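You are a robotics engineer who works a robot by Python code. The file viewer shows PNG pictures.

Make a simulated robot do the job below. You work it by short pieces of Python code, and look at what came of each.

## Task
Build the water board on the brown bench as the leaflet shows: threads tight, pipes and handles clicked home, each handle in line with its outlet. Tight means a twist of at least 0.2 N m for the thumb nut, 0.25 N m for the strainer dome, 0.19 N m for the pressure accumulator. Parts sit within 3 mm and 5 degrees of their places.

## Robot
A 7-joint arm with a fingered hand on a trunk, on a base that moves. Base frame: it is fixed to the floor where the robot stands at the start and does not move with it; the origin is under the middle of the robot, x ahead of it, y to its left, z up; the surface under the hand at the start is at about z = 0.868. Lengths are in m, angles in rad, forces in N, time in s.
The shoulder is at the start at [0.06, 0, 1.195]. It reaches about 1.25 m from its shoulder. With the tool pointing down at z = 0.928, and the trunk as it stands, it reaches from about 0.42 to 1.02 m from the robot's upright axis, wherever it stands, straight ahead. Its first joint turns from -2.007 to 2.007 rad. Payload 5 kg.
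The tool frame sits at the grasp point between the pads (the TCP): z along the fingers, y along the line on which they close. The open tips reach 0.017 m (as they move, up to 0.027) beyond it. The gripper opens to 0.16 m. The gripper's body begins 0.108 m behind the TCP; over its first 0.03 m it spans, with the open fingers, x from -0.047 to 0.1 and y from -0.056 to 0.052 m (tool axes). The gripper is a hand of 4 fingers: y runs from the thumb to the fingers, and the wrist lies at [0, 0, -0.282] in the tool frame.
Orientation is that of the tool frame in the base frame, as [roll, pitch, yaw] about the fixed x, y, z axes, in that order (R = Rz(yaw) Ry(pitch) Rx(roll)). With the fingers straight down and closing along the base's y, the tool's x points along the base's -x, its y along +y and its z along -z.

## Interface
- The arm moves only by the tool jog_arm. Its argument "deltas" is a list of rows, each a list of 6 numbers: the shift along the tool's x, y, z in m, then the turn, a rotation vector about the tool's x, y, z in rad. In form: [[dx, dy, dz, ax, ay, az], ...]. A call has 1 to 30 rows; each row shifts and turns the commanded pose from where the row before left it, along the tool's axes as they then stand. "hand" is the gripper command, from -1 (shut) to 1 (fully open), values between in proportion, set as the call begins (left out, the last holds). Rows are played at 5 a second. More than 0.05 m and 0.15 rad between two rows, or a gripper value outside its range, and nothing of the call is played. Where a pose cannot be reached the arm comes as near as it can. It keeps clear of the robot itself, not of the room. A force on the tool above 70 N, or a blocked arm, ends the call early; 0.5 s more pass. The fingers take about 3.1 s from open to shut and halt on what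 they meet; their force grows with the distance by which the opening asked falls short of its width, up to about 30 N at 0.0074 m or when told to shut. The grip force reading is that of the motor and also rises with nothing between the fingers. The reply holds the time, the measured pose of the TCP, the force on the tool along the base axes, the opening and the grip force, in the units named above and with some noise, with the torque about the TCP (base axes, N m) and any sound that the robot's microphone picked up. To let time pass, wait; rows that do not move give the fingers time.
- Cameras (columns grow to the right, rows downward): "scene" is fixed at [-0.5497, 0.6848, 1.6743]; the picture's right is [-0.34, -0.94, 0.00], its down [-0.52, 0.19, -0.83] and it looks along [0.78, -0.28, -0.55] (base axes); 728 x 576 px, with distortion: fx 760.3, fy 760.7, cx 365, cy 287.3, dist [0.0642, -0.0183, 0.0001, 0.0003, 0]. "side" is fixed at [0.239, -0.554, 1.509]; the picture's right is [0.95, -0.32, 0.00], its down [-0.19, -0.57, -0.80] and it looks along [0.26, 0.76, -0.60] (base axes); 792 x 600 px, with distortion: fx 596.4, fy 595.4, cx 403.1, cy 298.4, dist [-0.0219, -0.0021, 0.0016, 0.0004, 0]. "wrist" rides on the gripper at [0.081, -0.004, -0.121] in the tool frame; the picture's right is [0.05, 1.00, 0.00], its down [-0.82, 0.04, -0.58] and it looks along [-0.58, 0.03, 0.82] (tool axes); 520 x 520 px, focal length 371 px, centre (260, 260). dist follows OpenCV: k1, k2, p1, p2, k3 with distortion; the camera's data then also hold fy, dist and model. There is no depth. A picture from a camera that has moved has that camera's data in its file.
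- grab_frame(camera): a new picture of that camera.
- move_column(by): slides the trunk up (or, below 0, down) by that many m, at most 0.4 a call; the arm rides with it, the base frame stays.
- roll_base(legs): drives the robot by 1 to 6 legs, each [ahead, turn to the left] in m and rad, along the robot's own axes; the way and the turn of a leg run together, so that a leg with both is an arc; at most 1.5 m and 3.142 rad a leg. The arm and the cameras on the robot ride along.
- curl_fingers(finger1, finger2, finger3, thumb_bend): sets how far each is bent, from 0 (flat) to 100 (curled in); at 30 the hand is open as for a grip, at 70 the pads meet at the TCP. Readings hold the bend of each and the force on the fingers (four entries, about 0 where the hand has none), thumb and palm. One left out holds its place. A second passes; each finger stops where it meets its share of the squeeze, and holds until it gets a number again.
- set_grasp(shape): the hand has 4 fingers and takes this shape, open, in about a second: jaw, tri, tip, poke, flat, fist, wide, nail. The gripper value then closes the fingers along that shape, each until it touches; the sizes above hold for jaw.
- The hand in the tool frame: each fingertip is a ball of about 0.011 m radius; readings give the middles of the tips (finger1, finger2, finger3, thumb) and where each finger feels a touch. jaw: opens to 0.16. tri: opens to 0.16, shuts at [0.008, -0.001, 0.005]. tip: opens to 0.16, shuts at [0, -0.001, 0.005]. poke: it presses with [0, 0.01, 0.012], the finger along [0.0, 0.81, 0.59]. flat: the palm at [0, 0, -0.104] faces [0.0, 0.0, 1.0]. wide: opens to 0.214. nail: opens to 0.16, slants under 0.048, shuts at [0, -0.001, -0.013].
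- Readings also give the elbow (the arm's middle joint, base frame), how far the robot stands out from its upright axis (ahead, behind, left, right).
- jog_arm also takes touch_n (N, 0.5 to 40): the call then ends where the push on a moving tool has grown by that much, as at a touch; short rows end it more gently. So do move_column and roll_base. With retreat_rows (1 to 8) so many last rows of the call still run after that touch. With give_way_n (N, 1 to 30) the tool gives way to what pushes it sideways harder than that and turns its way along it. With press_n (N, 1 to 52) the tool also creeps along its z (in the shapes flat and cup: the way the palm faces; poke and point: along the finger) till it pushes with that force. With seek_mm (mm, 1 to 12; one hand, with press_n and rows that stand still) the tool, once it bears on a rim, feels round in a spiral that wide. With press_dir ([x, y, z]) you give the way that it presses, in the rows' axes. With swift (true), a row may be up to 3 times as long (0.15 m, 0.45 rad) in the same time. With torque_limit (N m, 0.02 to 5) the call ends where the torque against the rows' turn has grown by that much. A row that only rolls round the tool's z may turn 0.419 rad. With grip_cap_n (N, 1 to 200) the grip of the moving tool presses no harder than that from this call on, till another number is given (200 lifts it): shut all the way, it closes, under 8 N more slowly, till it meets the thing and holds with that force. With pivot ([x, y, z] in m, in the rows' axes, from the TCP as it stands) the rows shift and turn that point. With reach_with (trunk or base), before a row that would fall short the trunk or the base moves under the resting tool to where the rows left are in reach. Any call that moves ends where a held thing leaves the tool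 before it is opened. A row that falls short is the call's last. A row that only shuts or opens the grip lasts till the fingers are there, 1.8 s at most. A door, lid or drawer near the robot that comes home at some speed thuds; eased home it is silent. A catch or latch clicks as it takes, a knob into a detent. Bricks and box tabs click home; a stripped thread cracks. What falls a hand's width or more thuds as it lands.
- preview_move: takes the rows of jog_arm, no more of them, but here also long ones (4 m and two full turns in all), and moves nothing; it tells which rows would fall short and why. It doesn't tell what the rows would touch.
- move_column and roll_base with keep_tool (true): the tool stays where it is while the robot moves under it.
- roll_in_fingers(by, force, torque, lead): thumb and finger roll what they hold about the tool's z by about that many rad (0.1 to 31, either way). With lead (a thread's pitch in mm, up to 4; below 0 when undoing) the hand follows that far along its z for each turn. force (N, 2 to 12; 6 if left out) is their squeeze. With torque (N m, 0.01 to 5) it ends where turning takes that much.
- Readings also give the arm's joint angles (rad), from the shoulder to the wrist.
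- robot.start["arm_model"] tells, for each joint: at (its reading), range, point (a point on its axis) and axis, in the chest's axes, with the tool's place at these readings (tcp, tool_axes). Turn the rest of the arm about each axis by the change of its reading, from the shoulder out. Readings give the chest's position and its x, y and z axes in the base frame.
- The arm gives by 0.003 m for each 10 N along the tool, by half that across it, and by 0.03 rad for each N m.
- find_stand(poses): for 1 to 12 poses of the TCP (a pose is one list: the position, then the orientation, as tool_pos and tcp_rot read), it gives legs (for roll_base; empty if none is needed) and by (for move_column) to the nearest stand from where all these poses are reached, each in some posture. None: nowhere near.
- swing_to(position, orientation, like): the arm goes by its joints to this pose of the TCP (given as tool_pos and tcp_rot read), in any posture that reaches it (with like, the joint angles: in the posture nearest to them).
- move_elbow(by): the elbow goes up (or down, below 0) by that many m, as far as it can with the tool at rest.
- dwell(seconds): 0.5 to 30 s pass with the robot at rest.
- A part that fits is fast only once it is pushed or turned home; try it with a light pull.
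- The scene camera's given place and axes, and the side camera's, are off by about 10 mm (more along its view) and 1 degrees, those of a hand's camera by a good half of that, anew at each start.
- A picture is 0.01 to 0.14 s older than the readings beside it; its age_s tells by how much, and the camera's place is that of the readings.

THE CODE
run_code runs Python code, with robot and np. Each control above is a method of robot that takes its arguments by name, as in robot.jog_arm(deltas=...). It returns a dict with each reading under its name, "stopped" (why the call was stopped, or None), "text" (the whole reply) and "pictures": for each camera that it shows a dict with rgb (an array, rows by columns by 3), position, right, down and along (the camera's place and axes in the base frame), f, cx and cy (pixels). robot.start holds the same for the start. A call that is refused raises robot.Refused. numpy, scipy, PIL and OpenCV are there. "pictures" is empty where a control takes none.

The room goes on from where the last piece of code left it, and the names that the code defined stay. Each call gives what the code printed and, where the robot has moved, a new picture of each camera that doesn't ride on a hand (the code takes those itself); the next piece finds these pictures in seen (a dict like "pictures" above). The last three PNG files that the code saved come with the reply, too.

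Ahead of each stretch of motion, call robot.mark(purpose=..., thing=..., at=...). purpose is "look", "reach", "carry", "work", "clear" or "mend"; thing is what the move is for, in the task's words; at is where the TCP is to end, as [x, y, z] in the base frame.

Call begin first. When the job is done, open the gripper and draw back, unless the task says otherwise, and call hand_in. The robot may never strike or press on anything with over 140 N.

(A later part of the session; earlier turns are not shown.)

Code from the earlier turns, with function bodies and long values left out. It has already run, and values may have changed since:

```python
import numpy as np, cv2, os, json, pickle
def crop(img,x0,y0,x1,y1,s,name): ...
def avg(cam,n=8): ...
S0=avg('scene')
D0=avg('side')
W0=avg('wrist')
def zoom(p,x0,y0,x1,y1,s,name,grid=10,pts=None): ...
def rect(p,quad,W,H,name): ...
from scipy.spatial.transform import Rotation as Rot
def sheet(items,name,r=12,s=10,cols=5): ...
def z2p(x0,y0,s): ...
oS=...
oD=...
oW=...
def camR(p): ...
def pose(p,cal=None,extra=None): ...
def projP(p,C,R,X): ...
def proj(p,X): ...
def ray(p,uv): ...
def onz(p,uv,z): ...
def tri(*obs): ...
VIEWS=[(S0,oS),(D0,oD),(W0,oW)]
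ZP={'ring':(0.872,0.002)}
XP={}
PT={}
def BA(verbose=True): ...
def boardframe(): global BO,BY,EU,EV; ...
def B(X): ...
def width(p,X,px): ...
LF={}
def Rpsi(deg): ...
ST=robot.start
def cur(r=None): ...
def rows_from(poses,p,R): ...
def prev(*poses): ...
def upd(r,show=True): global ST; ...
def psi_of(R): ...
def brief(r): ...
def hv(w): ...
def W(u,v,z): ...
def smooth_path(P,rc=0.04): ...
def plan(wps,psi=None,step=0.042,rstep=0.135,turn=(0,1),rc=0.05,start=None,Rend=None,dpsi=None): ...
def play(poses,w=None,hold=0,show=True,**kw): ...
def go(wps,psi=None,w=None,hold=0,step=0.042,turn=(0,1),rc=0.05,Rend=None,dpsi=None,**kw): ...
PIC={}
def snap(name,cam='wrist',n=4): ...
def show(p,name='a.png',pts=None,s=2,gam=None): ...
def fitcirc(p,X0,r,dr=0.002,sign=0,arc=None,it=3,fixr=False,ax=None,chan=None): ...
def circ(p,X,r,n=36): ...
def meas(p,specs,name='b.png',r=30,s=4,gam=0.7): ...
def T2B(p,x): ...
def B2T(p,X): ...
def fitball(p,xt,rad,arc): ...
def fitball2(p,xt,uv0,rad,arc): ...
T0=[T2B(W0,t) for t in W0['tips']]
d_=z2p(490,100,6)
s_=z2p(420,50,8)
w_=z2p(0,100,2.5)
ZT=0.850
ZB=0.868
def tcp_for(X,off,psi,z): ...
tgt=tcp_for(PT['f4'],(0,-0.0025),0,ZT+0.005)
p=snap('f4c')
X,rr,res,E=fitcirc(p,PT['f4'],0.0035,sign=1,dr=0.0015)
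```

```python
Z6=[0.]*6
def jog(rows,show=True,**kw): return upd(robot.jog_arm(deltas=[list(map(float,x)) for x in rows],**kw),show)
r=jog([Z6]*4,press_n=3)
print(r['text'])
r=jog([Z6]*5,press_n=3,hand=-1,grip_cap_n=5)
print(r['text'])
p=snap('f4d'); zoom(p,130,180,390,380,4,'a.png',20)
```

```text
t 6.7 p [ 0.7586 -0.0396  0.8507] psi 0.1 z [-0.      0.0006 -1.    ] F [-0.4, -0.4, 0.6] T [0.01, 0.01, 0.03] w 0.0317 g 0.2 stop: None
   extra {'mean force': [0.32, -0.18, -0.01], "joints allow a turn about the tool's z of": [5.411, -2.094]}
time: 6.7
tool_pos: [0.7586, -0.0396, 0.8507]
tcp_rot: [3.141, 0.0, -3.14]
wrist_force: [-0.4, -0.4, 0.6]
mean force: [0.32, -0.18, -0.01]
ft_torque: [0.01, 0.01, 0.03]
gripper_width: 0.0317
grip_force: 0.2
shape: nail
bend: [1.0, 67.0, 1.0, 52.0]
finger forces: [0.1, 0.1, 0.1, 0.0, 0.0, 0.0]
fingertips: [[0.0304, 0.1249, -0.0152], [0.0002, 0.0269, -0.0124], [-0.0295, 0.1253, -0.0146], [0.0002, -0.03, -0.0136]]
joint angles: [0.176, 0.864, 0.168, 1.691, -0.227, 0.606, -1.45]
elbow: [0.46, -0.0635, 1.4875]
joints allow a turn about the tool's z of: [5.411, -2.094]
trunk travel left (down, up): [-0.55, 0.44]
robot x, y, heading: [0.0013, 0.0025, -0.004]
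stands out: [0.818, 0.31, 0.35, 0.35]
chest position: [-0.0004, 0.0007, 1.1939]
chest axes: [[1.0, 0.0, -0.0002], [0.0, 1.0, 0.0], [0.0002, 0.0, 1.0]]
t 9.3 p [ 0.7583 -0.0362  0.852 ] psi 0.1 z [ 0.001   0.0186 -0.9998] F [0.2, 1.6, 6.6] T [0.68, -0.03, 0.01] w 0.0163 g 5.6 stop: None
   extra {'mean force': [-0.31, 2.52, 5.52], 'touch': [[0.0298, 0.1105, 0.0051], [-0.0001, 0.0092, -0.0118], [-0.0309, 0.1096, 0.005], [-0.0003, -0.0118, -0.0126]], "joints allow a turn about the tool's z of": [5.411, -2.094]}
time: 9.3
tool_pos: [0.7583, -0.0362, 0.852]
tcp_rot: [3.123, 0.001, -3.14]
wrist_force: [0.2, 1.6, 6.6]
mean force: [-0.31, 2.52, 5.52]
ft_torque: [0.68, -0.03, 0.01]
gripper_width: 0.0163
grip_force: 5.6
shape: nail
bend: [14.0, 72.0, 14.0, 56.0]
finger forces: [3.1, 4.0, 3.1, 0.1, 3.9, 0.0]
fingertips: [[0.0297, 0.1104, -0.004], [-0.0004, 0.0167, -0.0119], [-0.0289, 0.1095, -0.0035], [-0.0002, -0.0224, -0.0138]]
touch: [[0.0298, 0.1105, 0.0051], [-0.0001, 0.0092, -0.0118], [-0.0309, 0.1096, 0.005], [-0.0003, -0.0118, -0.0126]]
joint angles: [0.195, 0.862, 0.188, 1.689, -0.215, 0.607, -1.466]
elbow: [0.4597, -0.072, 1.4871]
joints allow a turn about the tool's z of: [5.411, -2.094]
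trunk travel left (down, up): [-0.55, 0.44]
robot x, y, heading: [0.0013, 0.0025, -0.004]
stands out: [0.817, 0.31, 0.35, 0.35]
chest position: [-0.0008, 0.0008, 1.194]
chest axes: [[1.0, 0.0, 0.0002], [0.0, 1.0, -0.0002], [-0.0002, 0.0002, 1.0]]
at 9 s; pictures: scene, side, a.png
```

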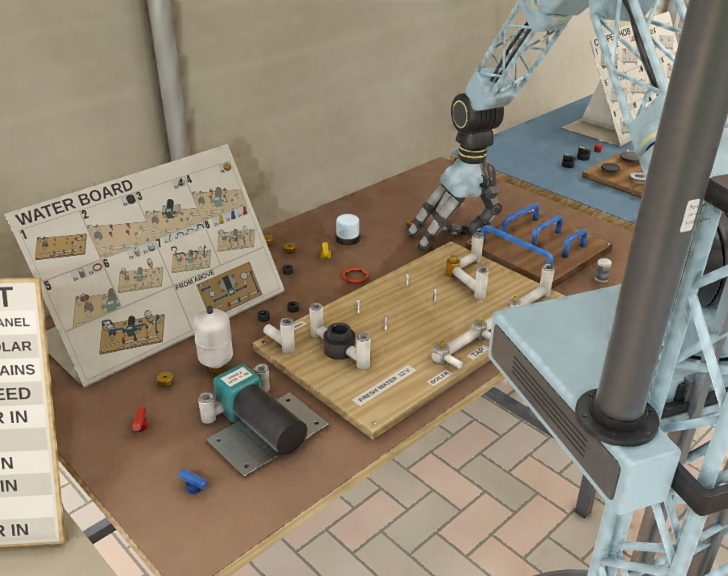

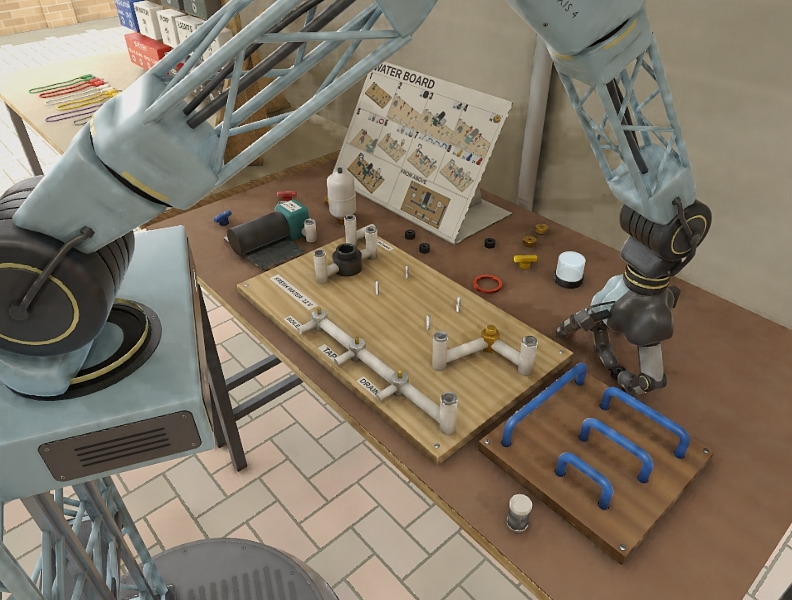

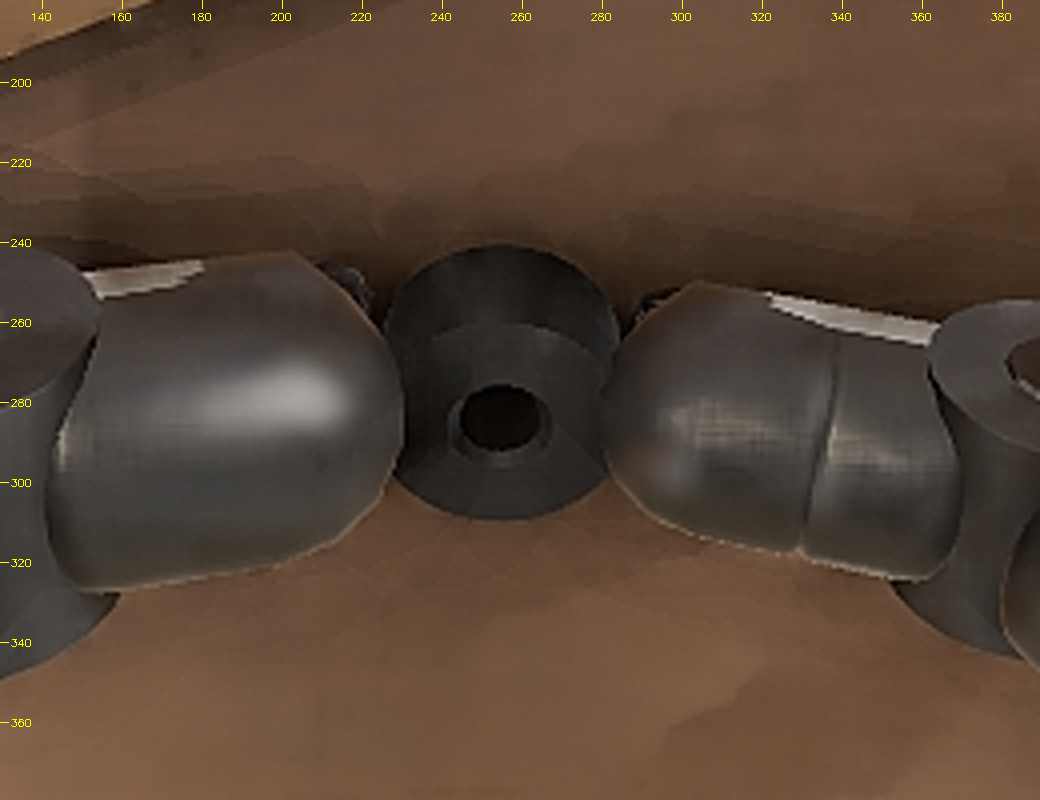

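```python
robot.mark(purpose='carry',thing='rubber foot',at=[0.58,0.1755,0.91])
r=jog([[0,0,-0.008,0,0,0]]*3+[[0,0,-0.02,0,0,0],[0,0,-0.03,0,0,0],[0,0,-0.02,0,0,0]])
print(r['text'])
p=snap('f4e'); zoom(p,130,180,390,380,4,'a.png',20)
```

```text
t 11.1 p [ 0.7584 -0.0381  0.9445] psi -0.1 z [ 0.      0.0036 -1.    ] F [-0.5, -0.8, -0.6] T [0.01, 0.01, 0.0] w 0.0166 g 5.3 stop: None
   extra {'touch': [None, [-0.0004, 0.0091, -0.012], None, [0.0002, -0.0125, -0.0117]], "joints allow a turn about the tool's z of": [5.411, -2.094]}
time: 11.1
tool_pos: [0.7584, -0.0381, 0.9445]
tcp_rot: [3.138, 0.0, 3.139]
wrist_force: [-0.5, -0.8, -0.6]
ft_torque: [0.01, 0.01, 0.0]
gripper_width: 0.0166
grip_force: 5.3
shape: nail
bend: [23.0, 72.0, 21.0, 56.0]
finger forces: [0.0, 4.0, 0.1, 0.1, 4.1, 0.0]
fingertips: [[0.03, 0.1001, 0.0017], [-0.0004, 0.0167, -0.0119], [-0.0296, 0.1023, 0.0014], [-0.0002, -0.0224, -0.0138]]
touch: [-, [-0.0004, 0.0091, -0.012], -, [0.0002, -0.0125, -0.0117]]
joint angles: [0.204, 0.728, 0.208, 1.698, -0.204, 0.737, -1.466]
elbow: [0.4161, -0.0643, 1.5431]
joints allow a turn about the tool's z of: [5.411, -2.094]
trunk travel left (down, up): [-0.55, 0.44]
robot x, y, heading: [0.0013, 0.0025, -0.004]
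stands out: [0.816, 0.31, 0.35, 0.35]
chest position: [-0.0003, 0.0006, 1.1939]
chest axes: [[1.0, 0.0, -0.0002], [0.0, 1.0, 0.0001], [0.0002, -0.0001, 1.0]]
at 11 s; pictures: scene, side, a.png
```

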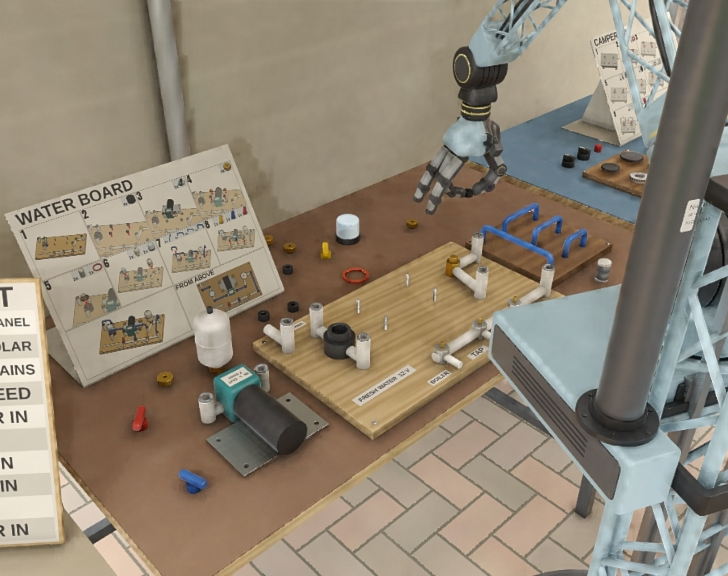

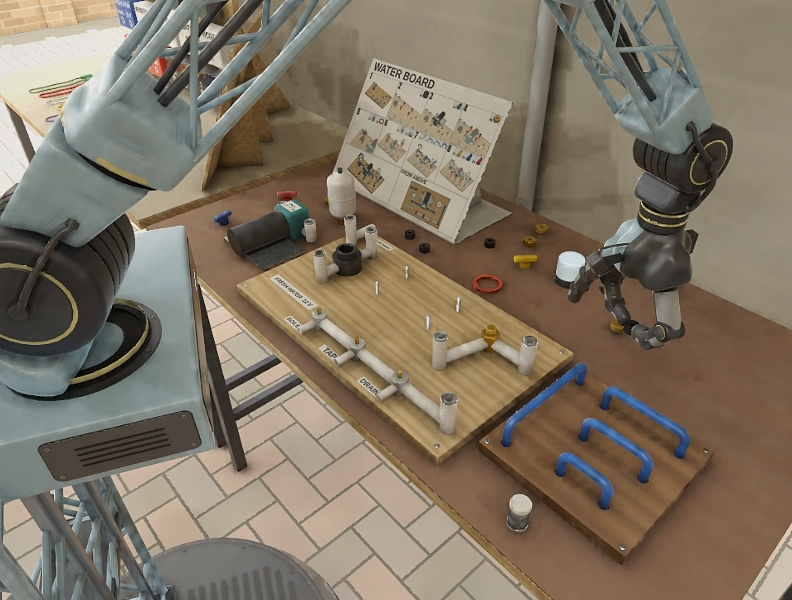

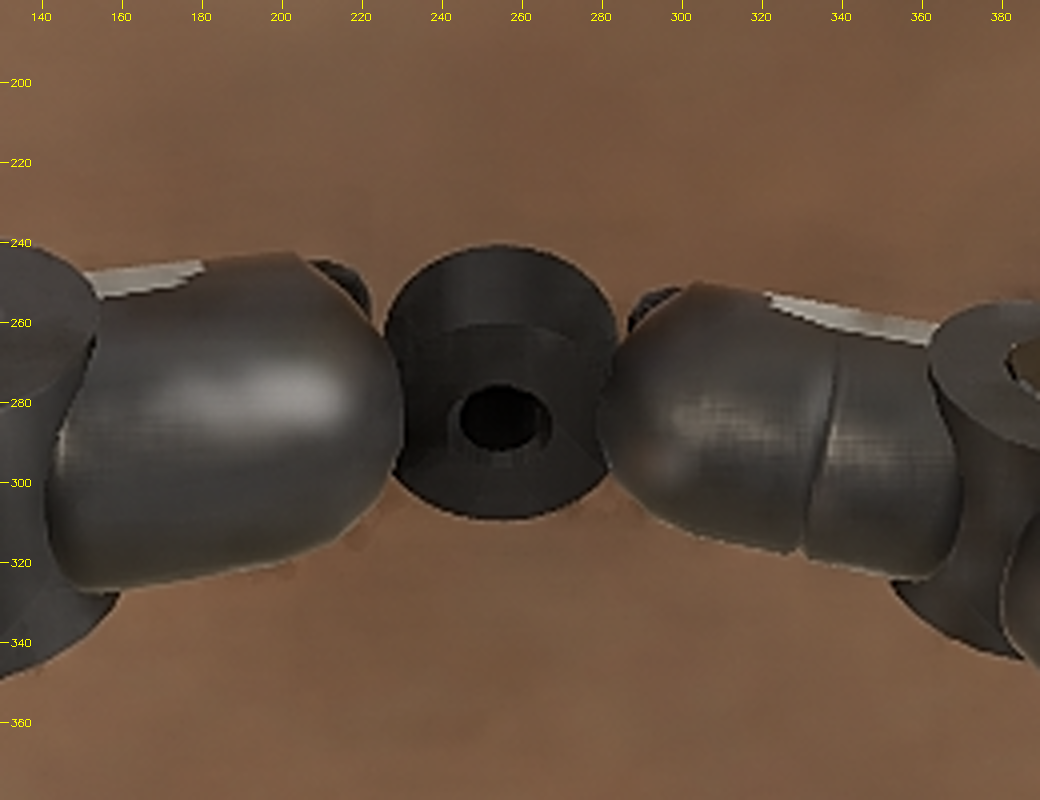

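```python
p=PIC['f4e']
def held_circle(p,zt,uv,rad,**kw):
    t,R=p['tool']; C,d=ray(p,uv); n=R[:,2]; s=((t+n*zt)-C)@n/(d@n); X=C+d*s
    X,rr,res,E=fitcirc(p,X,rad,ax=(R[:,0],R[:,1]),**kw); return B2T(p,X),rr,res,E
xt,rr,res,E=held_circle(p,-0.0104,(254.5,284),0.0035,sign=1,dr=0.0012); print(xt,rr,res, B2T(p,p['position']))
off=xt
psi=-10
tgt=tcp_for(PT['stFR'],off,psi,0.896+0.002+0.012)
robot.mark(purpose='carry',thing='rubber foot',at=tgt.tolist())
r=go([tgt+[0.0,0,0.035],tgt],psi=psi,w=0.011,rc=0.03)
print(r['bend'],r['fingertips'],r['finger forces'])
p=snap('s1a'); show(p,gam=0.8); print(B2T(p,p['position']))
```

```text
[-0.0017 -0.0016 -0.0104] 0.0035599371158443393 7.618295846669875e-05 [ 0.081  -0.005  -0.1198]
t 13.3 p [0.5791 0.177  0.9082] psi -10.1 z [ 0.0004 -0.0037 -1.    ] F [0.0, -0.5, 0.4] T [0.0, -0.02, 0.02] w 0.0166 g 5.4 stop: None
   extra {'touch': [None, [-0.0001, 0.0086, -0.0116], None, [-0.0004, -0.0122, -0.0111]], "joints allow a turn about the tool's z of": [5.061, -2.967]}
   err mm [ 0.4 -0.4 -1.8] rot [ 0.0036 -0.001   0.0021] rows 9
[23.0, 72.0, 21.0, 56.0] [[0.03, 0.1001, 0.0017], [-0.0004, 0.0167, -0.0119], [-0.0296, 0.1023, 0.0014], [-0.0002, -0.0224, -0.0138]] [0.0, 3.9, 0.0, 0.1, 4.0, 0.2]
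[ 0.0823 -0.005  -0.1196]
at 13 s; pictures: scene, side, a.png
```

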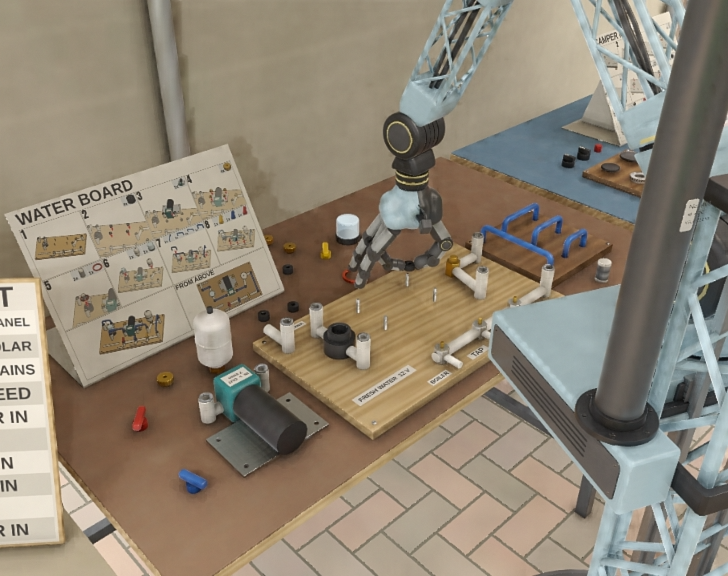

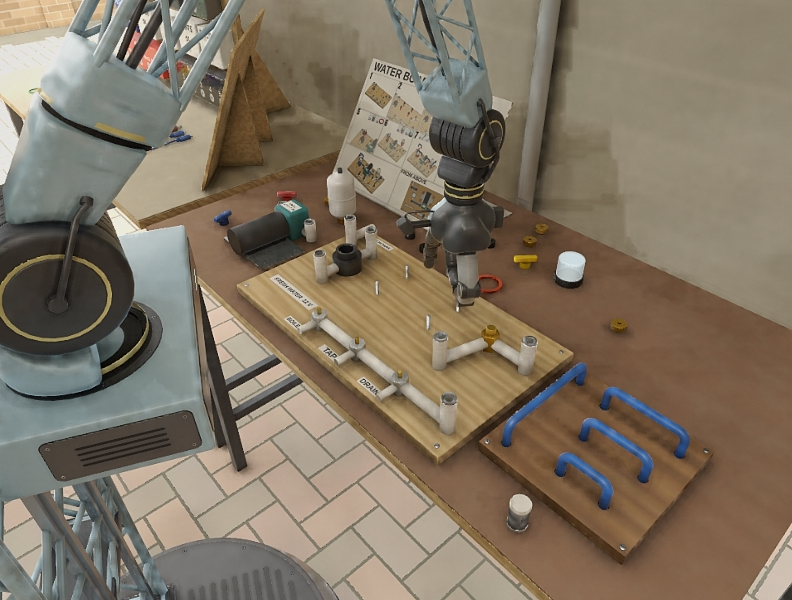

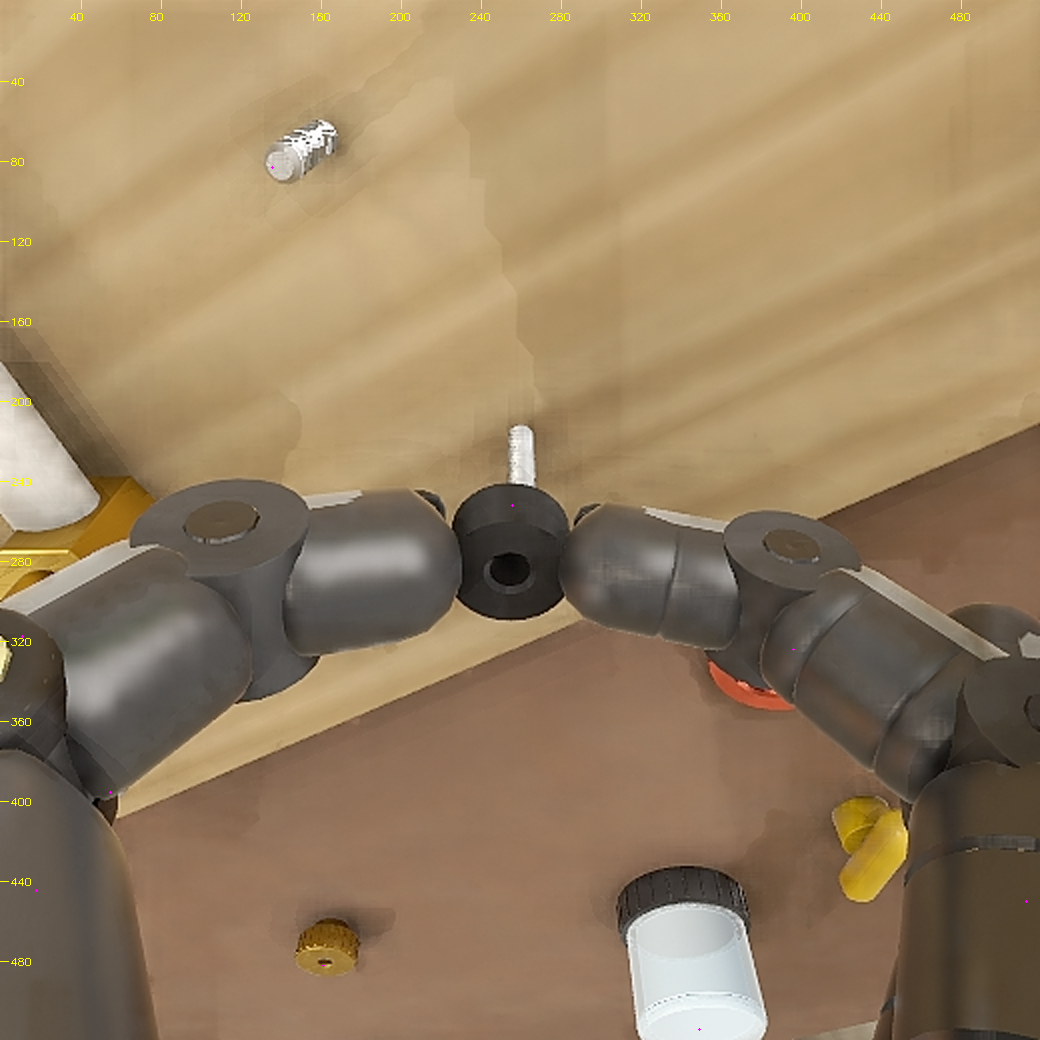

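```python
ks=['f4a','f4c','f4e','s1a']
for k in ks:
    q=PIC[k]; print(k,B2T(q,q['position']),Rot.from_matrix(q['tool'][1].T@camR(q)).as_rotvec())
CT=np.array([0.0809,-0.0049,-0.1202]); RCT=Rot.from_matrix([PIC[k]['tool'][1].T@camR(PIC[k]) for k in ks]+[W0['tool'][1].T@camR(W0)]).mean().as_matrix()
def toolc(p):
    R=camR(p); C=np.array(p['position']); ex=p.get('extra')
    if ex is not None: C=C+R@ex[:3]; R=R@Rot.from_rotvec(ex[3:]).as_matrix()
    Rt=R@RCT.T; return C-Rt@CT,Rt
def T2B(p,x): t,R=toolc(p); return t+R@np.array(x)
def B2T(p,X): t,R=toolc(p); return R.T@(np.array(X)-t)
def held_circle(p,zt,uv,rad,**kw):
    t,R=toolc(p); C,d=ray(p,uv); n=R[:,2]; s=((t+n*zt)-C)@n/(d@n); X=C+d*s
    X,rr,res,E=fitcirc(p,X,rad,ax=(R[:,0],R[:,1]),**kw); return B2T(p,X),rr,res,E
def toward(p,X,half=80):
    C,_=pose(p); a=np.degrees(np.arctan2(C[1]-X[1],C[0]-X[0])); return (a-half,a+half)
p=PIC['s1a']
X0=onz(p,(260.5,217),ZB)
Xb,rr,res,E=fitcirc(p,X0,0.003,dr=0.0012,arc=toward(p,X0,90),chan=(0,0,-1)); print('base',Xb,rr,res,'d',(Xb-PT['stFR'])*1000)
X1=onz(p,(141.5,81),0.896)
Xn,rr,res,E2=fitcirc(p,X1,0.003,dr=0.001,arc=np.array(toward(p,X1,100))+180,chan=(0,0,-1)); print('NR top',Xn,rr,res,(Xn-PT['stNR'])*1000)
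X1=onz(p,(160,67),ZB)
Xnb,rr,res,E4=fitcirc(p,X1,0.003,dr=0.001,arc=toward(p,X1,90)); print('NR base',Xnb,rr,res,(Xnb-PT['stNR'])*1000)
xt,rr,res,E3=held_circle(p,-0.0104,(254.5,284),0.0035,sign=1,dr=0.0012); print('held',xt,rr,res)
print('stud top in tool',B2T(p,np.r_[Xb[:2],0.896]))
sheet([('b',p,proj(p,Xb),E),('n',p,proj(p,Xn),np.r_[E2,E4]),('h',p,(254.5,284),E3,0.5)],'b.png',r=30,s=7,cols=3)
```

```text
f4a [ 0.0806 -0.0059 -0.1207] [-0.4905 -0.4675  1.4698]
f4c [ 0.0806 -0.0042 -0.121 ] [-0.4906 -0.4655  1.4683]
f4e [ 0.081  -0.005  -0.1198] [-0.4917 -0.4678  1.4659]
s1a [ 0.0823 -0.005  -0.1196] [-0.4897 -0.4647  1.4679]
base [0.5796 0.1775 0.868 ] 0.002808418541723743 6.922117215634209e-05 d [ -0.4253   1.9241 -27.9207]
NR top [0.5139 0.1486 0.896 ] 0.002022235016737553 3.529936907032956e-05 [-0.0512  1.3311  0.065 ]
NR base [0.5129 0.1502 0.868 ] 0.0014376557536520788 9.148022329009996e-05 [ -1.0749   2.9181 -27.935 ]
held [-0.0018 -0.0016 -0.0104] 0.0035836065376431006 6.099941195352181e-05
stud top in tool [-0.002   0.0005  0.0114]
at 13 s; pictures: b.png
```

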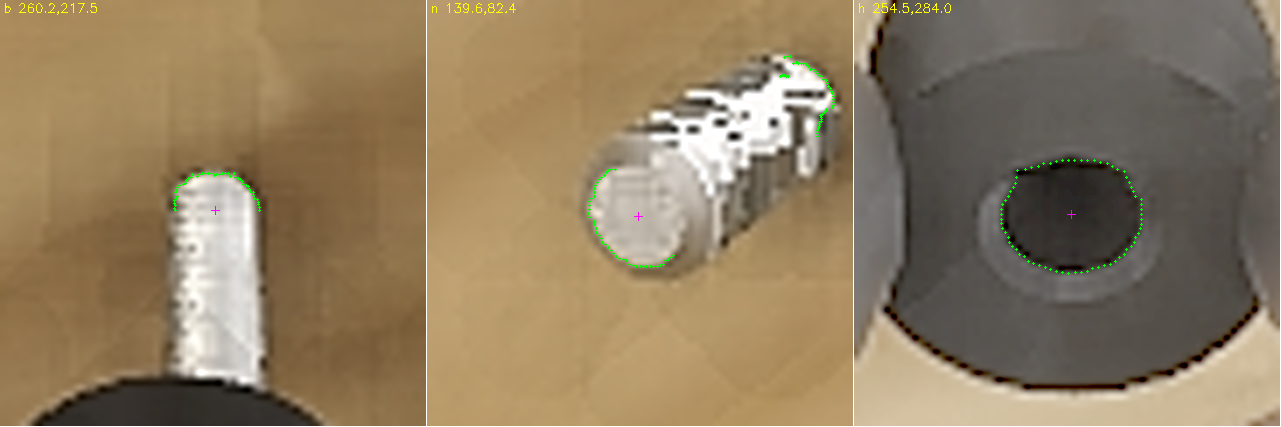

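```python
def cam_ang(p): # angle (in tool xy) pointing toward the camera
    return 0.
xa,ra,res,E=held_circle(p,-0.0104,(254.5,284.5),0.011,dr=0.0012,arc=(130,230),chan=(1,0,0),fixr=True); print('top far',xa,ra,res)
xb,rb,res,E2=held_circle(p,0.0016,(254.5,263),0.011,dr=0.0012,arc=(-75,75),chan=(1,0,0)); print('bottom near',xb,rb,res)
stud=B2T(p,np.r_[Xb[:2],0.896])
dxy=stud[:2]-np.array([(xa[0]+xb[0])/2,xb[1]]); print(dxy)
sheet([('h',p,(254.5,274),np.r_[E,E2],0.5)],'b.png',r=45,s=7,cols=1)
```

```text
top far [-0.0027 -0.0016 -0.0104] 0.011 7.787872355728784e-05
bottom near [-0.0025 -0.0016  0.0016] 0.011072717124151898 3.981941497864603e-05
[0.0006 0.0021]
at 13 s; pictures: b.png
```

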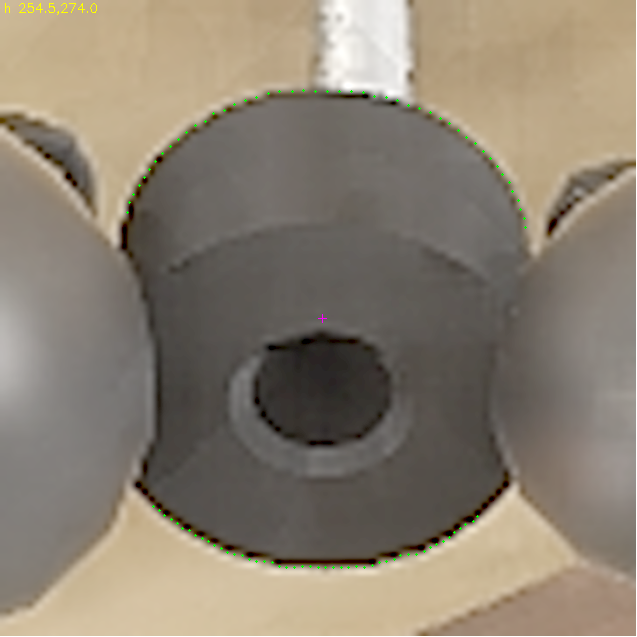

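```python
def stud_base(p,X,r=0.003):
    X0=np.r_[X[:2],ZB]
    Xb,rr,res,E=fitcirc(p,X0,r,dr=0.0025,arc=toward(p,X0,90),chan=(0,0,-1),fixr=True,it=4)
    return Xb,res,E
r=jog([[0.0006,0.0021,0.004,0,0,0],[0,0,0.0035,0,0,0]])
p=snap('s1b')
Xb2,res,E=stud_base(p,Xb,0.0028); print(Xb2,res,B2T(p,np.r_[Xb2[:2],0.896]),B2T(p,cur()[0]))
sheet([('b',p,(256,250),E,0.7)],'b.png',r=60,s=5,cols=1)
```

```text
t 13.9 p [0.5795 0.1786 0.8996] psi -10.1 z [ 0.0007 -0.0017 -1.    ] F [-0.5, -0.8, -0.4] T [0.01, 0.03, -0.02] w 0.0166 g 4.6 stop: None
   extra {'touch': [None, [0.0002, 0.0096, -0.0115], None, [0.0, -0.0113, -0.012]], "joints allow a turn about the tool's z of": [5.061, -2.967]}
[0.5799 0.1769 0.868 ] 4.532169564589383e-05 [-0.0021 -0.0026  0.0042] [-0.0013 -0.001   0.0006]
at 14 s; pictures: scene, side, b.png
```

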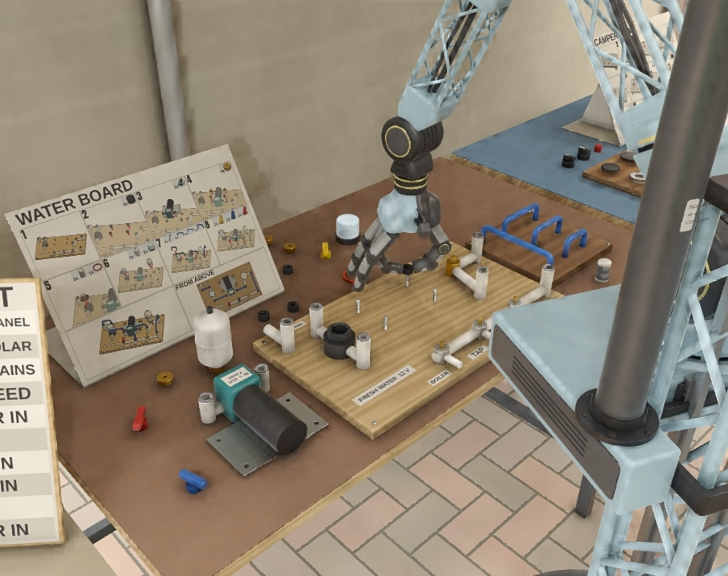

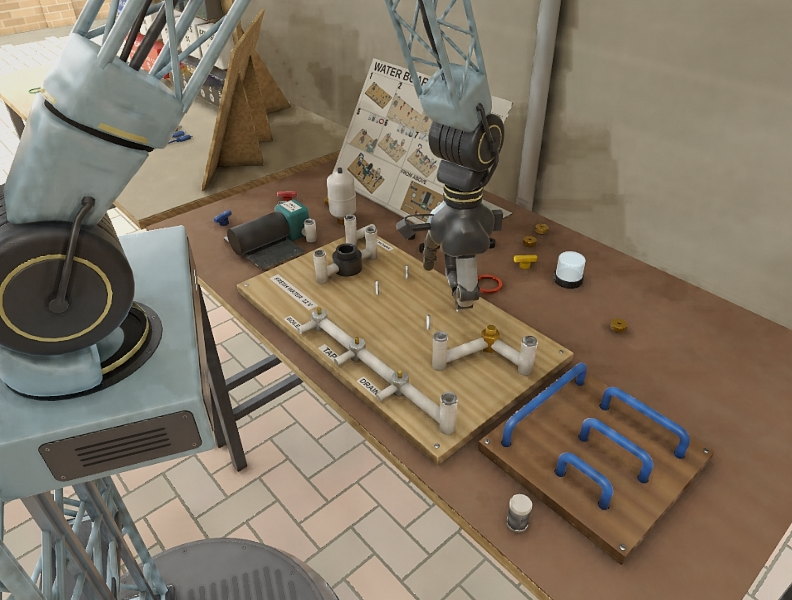

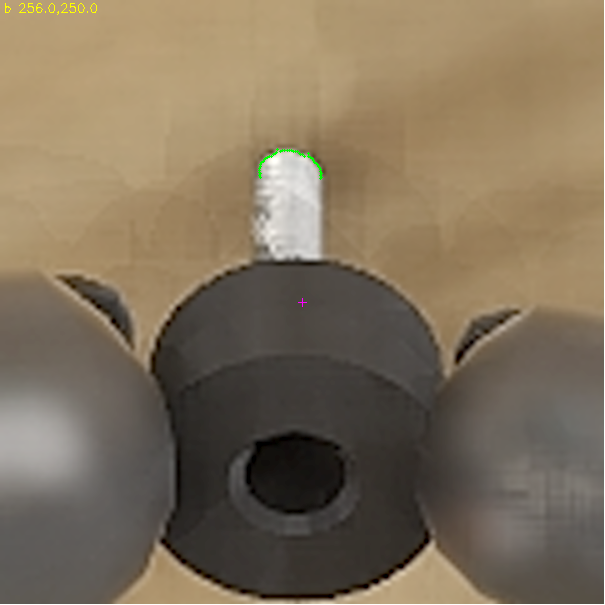

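```python
robot.mark(purpose='carry',thing='rubber foot',at=[0.5795,0.178,0.882])
r=jog([[0.0003,-0.0006,0.002,0,0,0]]+[[0,0,0.004,0,0,0]]*4,touch_n=3)
print(r['finger forces'])
p=snap('s1c'); zoom(p,130,160,390,360,4,'a.png',20)
```

```text
t 15.3 p [0.5794 0.1782 0.8836] psi -10.1 z [ 0.0007 -0.0017 -1.    ] F [-0.1, -0.8, 0.8] T [-0.02, 0.02, 0.02] w 0.0166 g 5.5 stop: None
   extra {'touch': [None, [0.0, 0.0082, -0.0121], None, [-0.0005, -0.0115, -0.0121]], "joints allow a turn about the tool's z of": [5.061, -2.967]}
[0.0, 3.8, 0.0, 0.0, 4.1, 0.1]
at 15 s; pictures: scene, side, a.png
```

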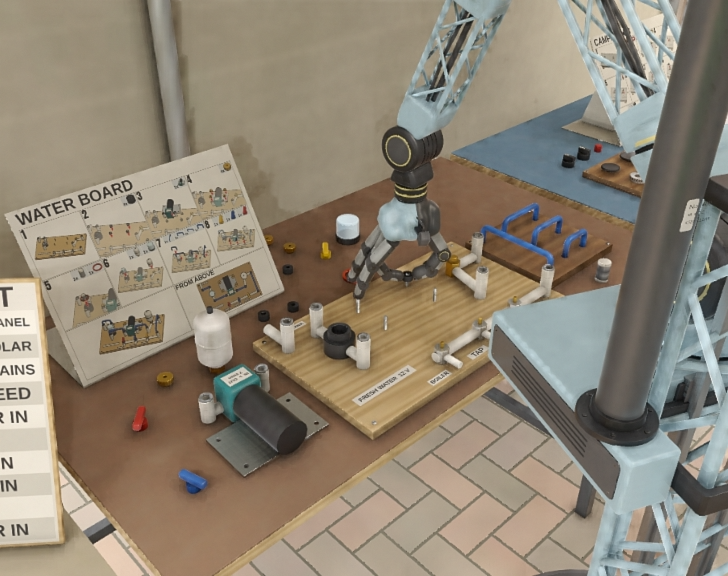

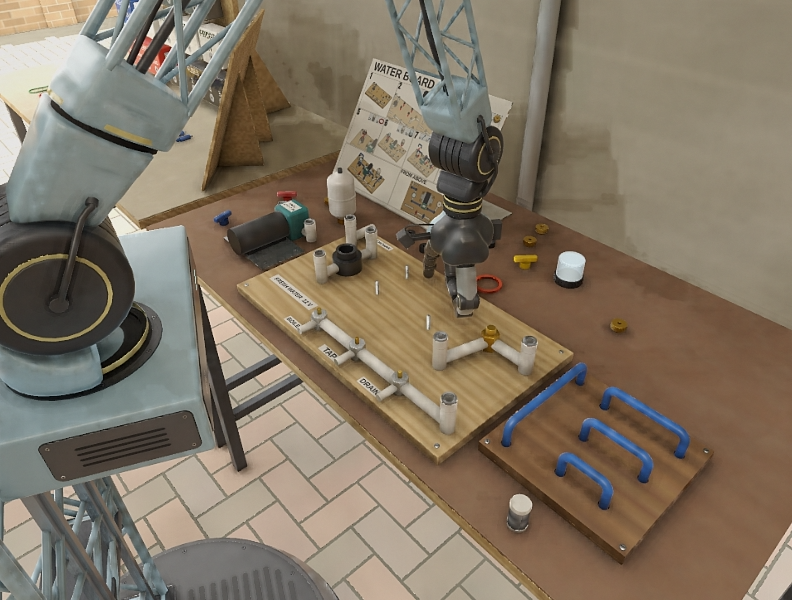

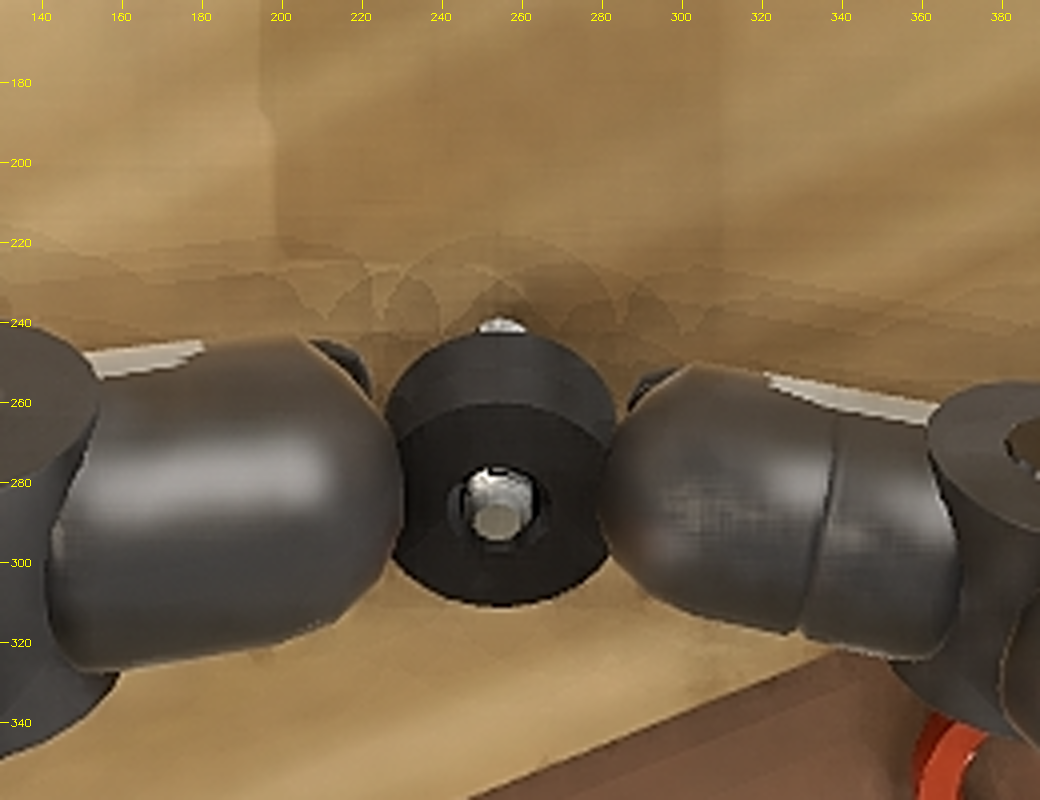

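```python
d_=z2p(540,230,6); s_=z2p(390,120,7); q=PIC['f4b']
for nm,a1,a2 in [('thPIP',(742,573),(812,302)),('thDIP',(665,677),(752,425)),('f2DIP',(392,388),(410,480)),('cam',(335,160),(760,170)),('idleDIP',(255,207),(300,505))]:
    print(nm,B2T(q,tri((PIC['d'],d_(*a1)),(PIC['s'],s_(*a2)))))
for nm,(s1,d1) in dict(TL=((4.5,213),(373.5,58)),TR=((227.5,143.5),(513,102.5)),BR=((284,289.5),(454.5,243))).items():
    LF[nm]=tri((S0,s1),(D0,d1))
LF['BL']=onz(S0,(83.5,387),ZT)
for k,X in LF.items(): print(k,np.round(B(X)))
for uv in [(160,381),(440,311)]: print('tableback',np.round(B(onz(W0,uv,ZT))))
a=z2p(100,190,4); b=z2p(330,180,4); c=z2p(200,150,4); d=z2p(400,200,4); e=z2p(400,340,4)
for nm,uv in dict(h1=a(752,841),h2=a(866,932),h3=a(473,1001),h4=a(585,1104)).items():
    PT[nm]=onz(S0,uv,ZT+0.003); print(nm,np.round(B(PT[nm]),1))
for nm,(s1,d1) in dict(red1=(a(170,872),c(386,174)),red2=(a(143,945),c(309,174)),yel1=(a(900,213),d(550,230)),yel2=(a(904,250),d(457,232)),blue1=(a(321,1125),c(122,248)),blue2=(a(423,1170),c(60,277)),
     motorEnd=(a(768,990),c(136,366)),label=(a(546,748),c(360,223))).items():
    PT[nm]=tri((S0,s1),(D0,d1)); print(nm,np.round(B(PT[nm]),1))
for nm,uv in dict(L1=e(425,412),L2=e(719,169),A1=e(818,265),A2=e(1118,458),B1=e(734,390),B2=e(972,555),C1=e(641,529),C2=e(816,660)).items():
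    PT[nm]=onz(D0,uv,0.870); print(nm,np.round(B(PT[nm]),1))
print('pipe top',np.round(B(tri((S0,b(822,104)),(D0,e(1140,385)))),1))
```

```text
thPIP [ 0.0146 -0.0724 -0.0594]
thDIP [ 0.0118 -0.059  -0.0186]
f2DIP [ 0.0077  0.0546 -0.017 ]
cam [ 0.0895 -0.0047 -0.1399]
idleDIP [ 0.025   0.1037 -0.0338]
TL [-526.  409. 1114.]
TR [-106.  412. 1113.]
BR [-105.  264.  853.]
BL [-524.  262.  850.]
tableback [619. 496. 850.]
tableback [ 93. 500. 850.]
h1 [-303.2    5.9  853. ]
h2 [-303.9  -65.7  853. ]
h3 [-436.2    7.7  853. ]
h4 [-436.5  -63.9  853. ]
red1 [-489.2  132.8  868.8]
red2 [-518.3   99.9  870.6]
yel1 [ 56.6 327.3 869.7]
yel2 [ 28.6 291.1 872.3]
blue1 [-517.9  -22.1  868.4]
blue2 [-505.   -66.5  872.1]
motorEnd [-372.4  -92.1  886.8]
label [-370.9   43.7  917.2]
L1 [309.8 -67.1 870. ]
L2 [310.1 102.1 870. ]
A1 [362.2  87.9 870. ]
A2 [477.6  87.5 870. ]
B1 [374.8  17.7 870. ]
B2 [464.8  17.5 870. ]
C1 [387.4 -52.2 870. ]
C2 [452.6 -52.1 870. ]
pipe top [474.5  89.6 902.7]
at 15 s; pictures: none, as the robot has not moved
```

```python
def seg(a,b,r,n=6): return [np.r_[np.array(a)*(1-t)+np.array(b)*t,r] for t in np.linspace(0,1,n)]
def hand_model(shape,w):
    S=[]; h=w*1000/2
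    if shape=='nail':
        S+=seg((0,38,-105),(0,66,-55),13)+seg((0,66,-55),(0,h+38,-17),13)+seg((0,h+38,-17),(0,h+11,-12),11,4)
        S+=seg((0,-38,-105),(0,-72,-59),17)+seg((0,-72,-59),(0,-h-42,-18),17)+seg((0,-h-42,-18),(0,-h-14,-14),13,4)
        for x in (-30,30):
            S+=seg((x,38,-105),(x,125,-15),13,10)
            if w<0.028: S+=seg((x,38,-105),(x,101,1),13,10)
    elif shape=='tip':
        S+=seg((0,38,-105),(0,h*0.5+38,-50),13)+seg((0,h*0.5+38,-50),(0,h+11,6),11)
        S+=seg((0,-38,-105),(0,-h*0.5-42,-52),17)+seg((0,-h*0.5-42,-52),(0,-h-13,4),14)
        for x in (-30,30): S+=seg((x,38,-105),(x,119,-8),13,10)+seg((x,38,-105),(x,95,6),13,10)
    else:
        for x in (-30,0,30): S+=seg((x,38,-105),(x,h*0.5+38,-50),13)+seg((x,h*0.5+38,-50),(x,h+11,6),11)
        S+=seg((0,-38,-105),(0,-h*0.5-42,-52),17)+seg((0,-h*0.5-42,-52),(0,-h-13,4),14)
    for x in (-25,25):
        for y in (-30,30): S+=seg((x,y,-128),(x,y,-160),28,2)
    S+=seg((0,0,-180),(0,0,-330),48)+seg((-55,0,-140),(-55,0,-170),14,2)+seg((50,0,-135),(90,-5,-138),22,3)
    return np.array(S)
OB={}
def cyl(n,k,r,top): OB[n]=('cyl',(B(PT[k])[:2] if isinstance(k,str) else np.array(k,float)),r,top)
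def cap(n,a,b,r): OB[n]=('cap',np.array(a,float),np.array(b,float),r)
def box(n,lo,hi): OB[n]=('box',np.array(lo,float),np.array(hi,float))
for k in ['sTank','sStrIn','sStrOut','sAccIn','sAccOut','sMan']: cyl(k,k,11.5,929)
for k in ['stFL','stNL','stFR','stNR']: cyl(k,k,3,896)
for k in ['f1','f2','f3']: cyl(k,k,11,862)
for k in ['n1','n2','n3','n4']: cyl(k,k,13.5,865)
for k in ['v1','v2','v3']: cyl(k,k,13,896); cyl(k+'s',k,3.5,907)
cyl('str','str',28,900); cyl('neck','str',20,913); cyl('tee','tee',16,899); cyl('teen','tee',8,909)
cyl('ring','ring',27.5,855); cyl('dome','dome',27,899); cyl('scr','scr',14,893); cyl('acc','acc',29,966); cyl('accv','acc',5,977)
cap('strpipe',(-166,93,882),(-166,-26,882),8); cap('tankpipe',(-231,93,882),(-231,140,882),8)
cap('accp1',(141,-27,882),(164,63,882),8); cap('accp2',(237,63,882),(164,63,882),8); cap('man',(-75,-106,882),(237,-106,882),9)
for k in ['v1','v2','v3']: u_=B(PT[k])[0]; cap(k+'o',(u_,-106,882),(u_,-147,882),6)
for k in ['red','yel','blue']: cap(k,B(PT[k+'1']),B(PT[k+'2']),7)
for k in 'LABC':
    a_,b_=B(PT[k+'1']),B(PT[k+'2']); a_[2]=b_[2]=903; cap('pipe'+k,a_,b_,6); cyl('leg1'+k,k+'1',6,900); cyl('leg2'+k,k+'2',6,900)
box('board',(-260,-149,840),(260,149,868)); box('rack',(281,-95,840),(508,129,870)); box('wall',(-2000,500,0),(2000,900,3000))
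cap('motor',(-371,-64,885),(-371,0,885),29); box('head',(-400,22,850),(-342,80,918)); cyl('pA','pA',11.5,899); cyl('pB','pB',11.5,899)
box('leafbase',(-526,263,840),(-105,452,853)); OB['leaflet']=('leaf',)
cyl('wallpipe',(-140,490),25,3000)
def dist(o,P):
    if o[0]=='cyl':
        dr=np.linalg.norm(P[:,:2]-o[1],axis=1)-o[2]; dz=P[:,2]-o[3]
        return np.where((dr>0)&(dz>0),np.hypot(dr,dz),np.maximum(dr,dz))
    if o[0]=='cap':
        a,b=o[1],o[2]; t=np.clip((P-a)@(b-a)/((b-a)@(b-a)),0,1); return np.linalg.norm(P-a-t[:,None]*(b-a),axis=1)-o[3]
    if o[0]=='box':
        q=np.maximum(o[1]-P,P-o[2]); return np.linalg.norm(np.maximum(q,0),axis=1)+np.minimum(q.max(1),0)
    if o[0]=='leaf':
        e=np.array([148,264.]);L=np.linalg.norm(e);e/=L; n=np.array([-e[1],e[0]])
        Q=P[:,1:]-[263,850]; q=np.c_[np.maximum(-526-P[:,0],P[:,0]+104),np.maximum(-Q@e,Q@e-L),np.maximum(Q@n,-Q@n-10)]
        return np.linalg.norm(np.maximum(q,0),axis=1)+np.minimum(q.max(1),0)
def clear(t,R,shape,w,skip=()):
    S=hand_model(shape,w); P=t+(S[:,:3]/1000)@R.T
    Pb=np.c_[(P-BO)@EU,(P-BO)@EV,P[:,2]]*1000
    ds=sorted((float((dist(o,Pb)-S[:,3]).min()),n) for n,o in OB.items() if n not in skip)
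    return round(ds[0][0],1),ds[0][1]
def scan(k,z,shape,w,skip=(),rng=range(-190,150,10)):
    X=PT[k] if isinstance(k,str) else k
    print(k,'az %.0f'%np.degrees(np.arctan2(X[1],X[0]-0.06)),' '.join('%d:%.0f(%s)'%(ps,*clear(np.r_[X[:2],z],Rpsi(ps),shape,w,skip)) for ps in rng))
def pathclear(poses,shape,w,skip=()):
    p0=[cur()]+poses; out=[]
    for (a,A),(b_,B_) in zip(p0[:-1],p0[1:]):
        for t in (0.33,0.66,1): out.append(clear(a*(1-t)+b_*t,A@Rot.from_rotvec(Rot.from_matrix(A.T@B_).as_rotvec()*t).as_matrix(),shape,w,skip))
    return min(out)
for k in ['f3','f2','f1']: scan(k,0.853,'nail',0.027,skip=(k,'leafbase'))
for k in ['stNR','stFL','stNL']: scan(k,0.883,'nail',0.027,skip=(k,'board'))
```

```text
f3 az 29 -190:-15(yel) -180:-14(yel) -170:-14(leaflet) -160:-19(leaflet) -150:-22(leaflet) -140:-20(leaflet) -130:-20(leaflet) -120:-15(leaflet) -110:-14(leaflet) -100:-22(leaflet) -90:-26(leaflet) -80:-13(leaflet) -70:-10(n2) -60:-7(leaflet) -50:-11(leaflet) -40:-14(leaflet) -30:-12(leaflet) -20:-16(leaflet) -10:-15(leaflet) 0:-16(leaflet) 10:-17(leaflet) 20:-17(leaflet) 30:-17(leaflet) 40:-18(leaflet) 50:-18(leaflet) 60:-18(leaflet) 70:-12(leaflet) 80:-10(leaflet) 90:-9(leaflet) 100:-3(f2) 110:-2(leaflet) 120:-7(leaflet) 130:-11(leaflet) 140:-14(leaflet)
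f2 az 37 -190:-25(board) -180:-25(board) -170:-13(board) -160:-8(f1) -150:-4(f1) -140:4(ring) -130:11(ring) -120:-6(f3) -110:-8(leaflet) -100:-15(leaflet) -90:-17(leaflet) -80:-16(leaflet) -70:-14(board) -60:-17(leaflet) -50:-17(leaflet) -40:-16(leaflet) -30:-16(leaflet) -20:-17(leaflet) -10:-15(leaflet) 0:-17(leaflet) 10:-6(leaflet) 20:-5(f1) 30:-3(board) 40:-16(board) 50:-25(board) 60:-25(board) 70:-25(board) 80:-25(board) 90:-25(board) 100:-25(board) 110:-25(board) 120:-25(board) 130:-25(board) 140:-25(board)
f1 az 41 -190:-25(board) -180:-13(board) -170:-5(f2) -160:-5(f2) -150:-2(leaflet) -140:-14(leaflet) -130:-18(leaflet) -120:-17(leaflet) -110:-17(leaflet) -100:-16(leaflet) -90:-18(leaflet) -80:-17(leaflet) -70:-18(leaflet) -60:-16(leaflet) -50:-17(leaflet) -40:-18(leaflet) -30:-17(leaflet) -20:-16(leaflet) -10:-18(leaflet) 0:-15(leaflet) 10:-18(leaflet) 20:-8(f2) 30:-9(acc) 40:-6(acc) 50:-11(board) 60:-19(board) 70:-25(board) 80:-25(board) 90:-25(board) 100:-25(board) 110:-25(board) 120:-25(board) 130:-25(board) 140:-25(board)
stNR az 18 -190:-3(accp1) -180:-9(sAccIn) -170:-22(sAccIn) -160:-13(accp1) -150:-27(tee) -140:-9(tee) -130:-10(accp1) -120:-24(tee) -110:-15(tee) -100:1(tee) -90:7(stFR) -80:8(stFR) -70:5(stFR) -60:6(stFR) -50:7(stFR) -40:9(stFR) -30:7(sAccIn) -20:-2(sAccIn) -10:-6(sAccIn) 0:-3(sAccIn) 10:-11(stNL) 20:7(stNL) 30:0(stNL) 40:-8(stNL) 50:14(stNL) 60:12(man) 70:1(man) 80:-6(v2) 90:-13(v2s) 100:-6(man) 110:-11(v2) 120:-11(v2) 130:-6(man) 140:-9(sAccIn)
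stFL az 32 -190:14(stNR) -180:7(stFR) -170:-11(stFR) -160:4(sStrIn) -150:1(stFR) -140:-8(stFR) -130:13(stFR) -120:16(str) -110:19(str) -100:20(stNL) -90:10(stNL) -80:2(stNL) -70:-3(stNL) -60:-1(stNL) -50:5(stNL) -40:14(stNL) -30:16(f2) -20:10(f2) -10:2(sStrIn) 0:-14(sStrIn) 10:-18(sStrIn) 20:-19(strpipe) 30:-21(str) 40:-28(str) 50:-18(strpipe) 60:-20(strpipe) 70:-29(str) 80:-20(str) 90:-3(str) 100:8(stNL) 110:5(stNL) 120:6(stNL) 130:7(stNL) 140:9(stNL)
stNL az 34 -190:12(str) -180:5(str) -170:-11(stNR) -160:-0(str) -150:0(stNR) -140:-8(stNR) -130:14(stNR) -120:10(stFR) -110:8(stFR) -100:14(stFL) -90:8(stFL) -80:8(stFL) -70:5(stFL) -60:6(stFL) -50:7(stFL) -40:3(sStrIn) -30:-16(sStrIn) -20:-15(strpipe) -10:-21(str) 0:-31(str) 10:-24(str) 20:-20(strpipe) 30:-31(str) 40:-29(str) 50:-17(strpipe) 60:-20(strpipe) 70:-15(sStrOut) 80:3(sStrOut) 90:-1(man) 100:-11(v1) 110:-9(v1) 120:-5(man) 130:-16(v1s) 140:-6(man)
at 15 s; pictures: none, as the robot has not moved
```

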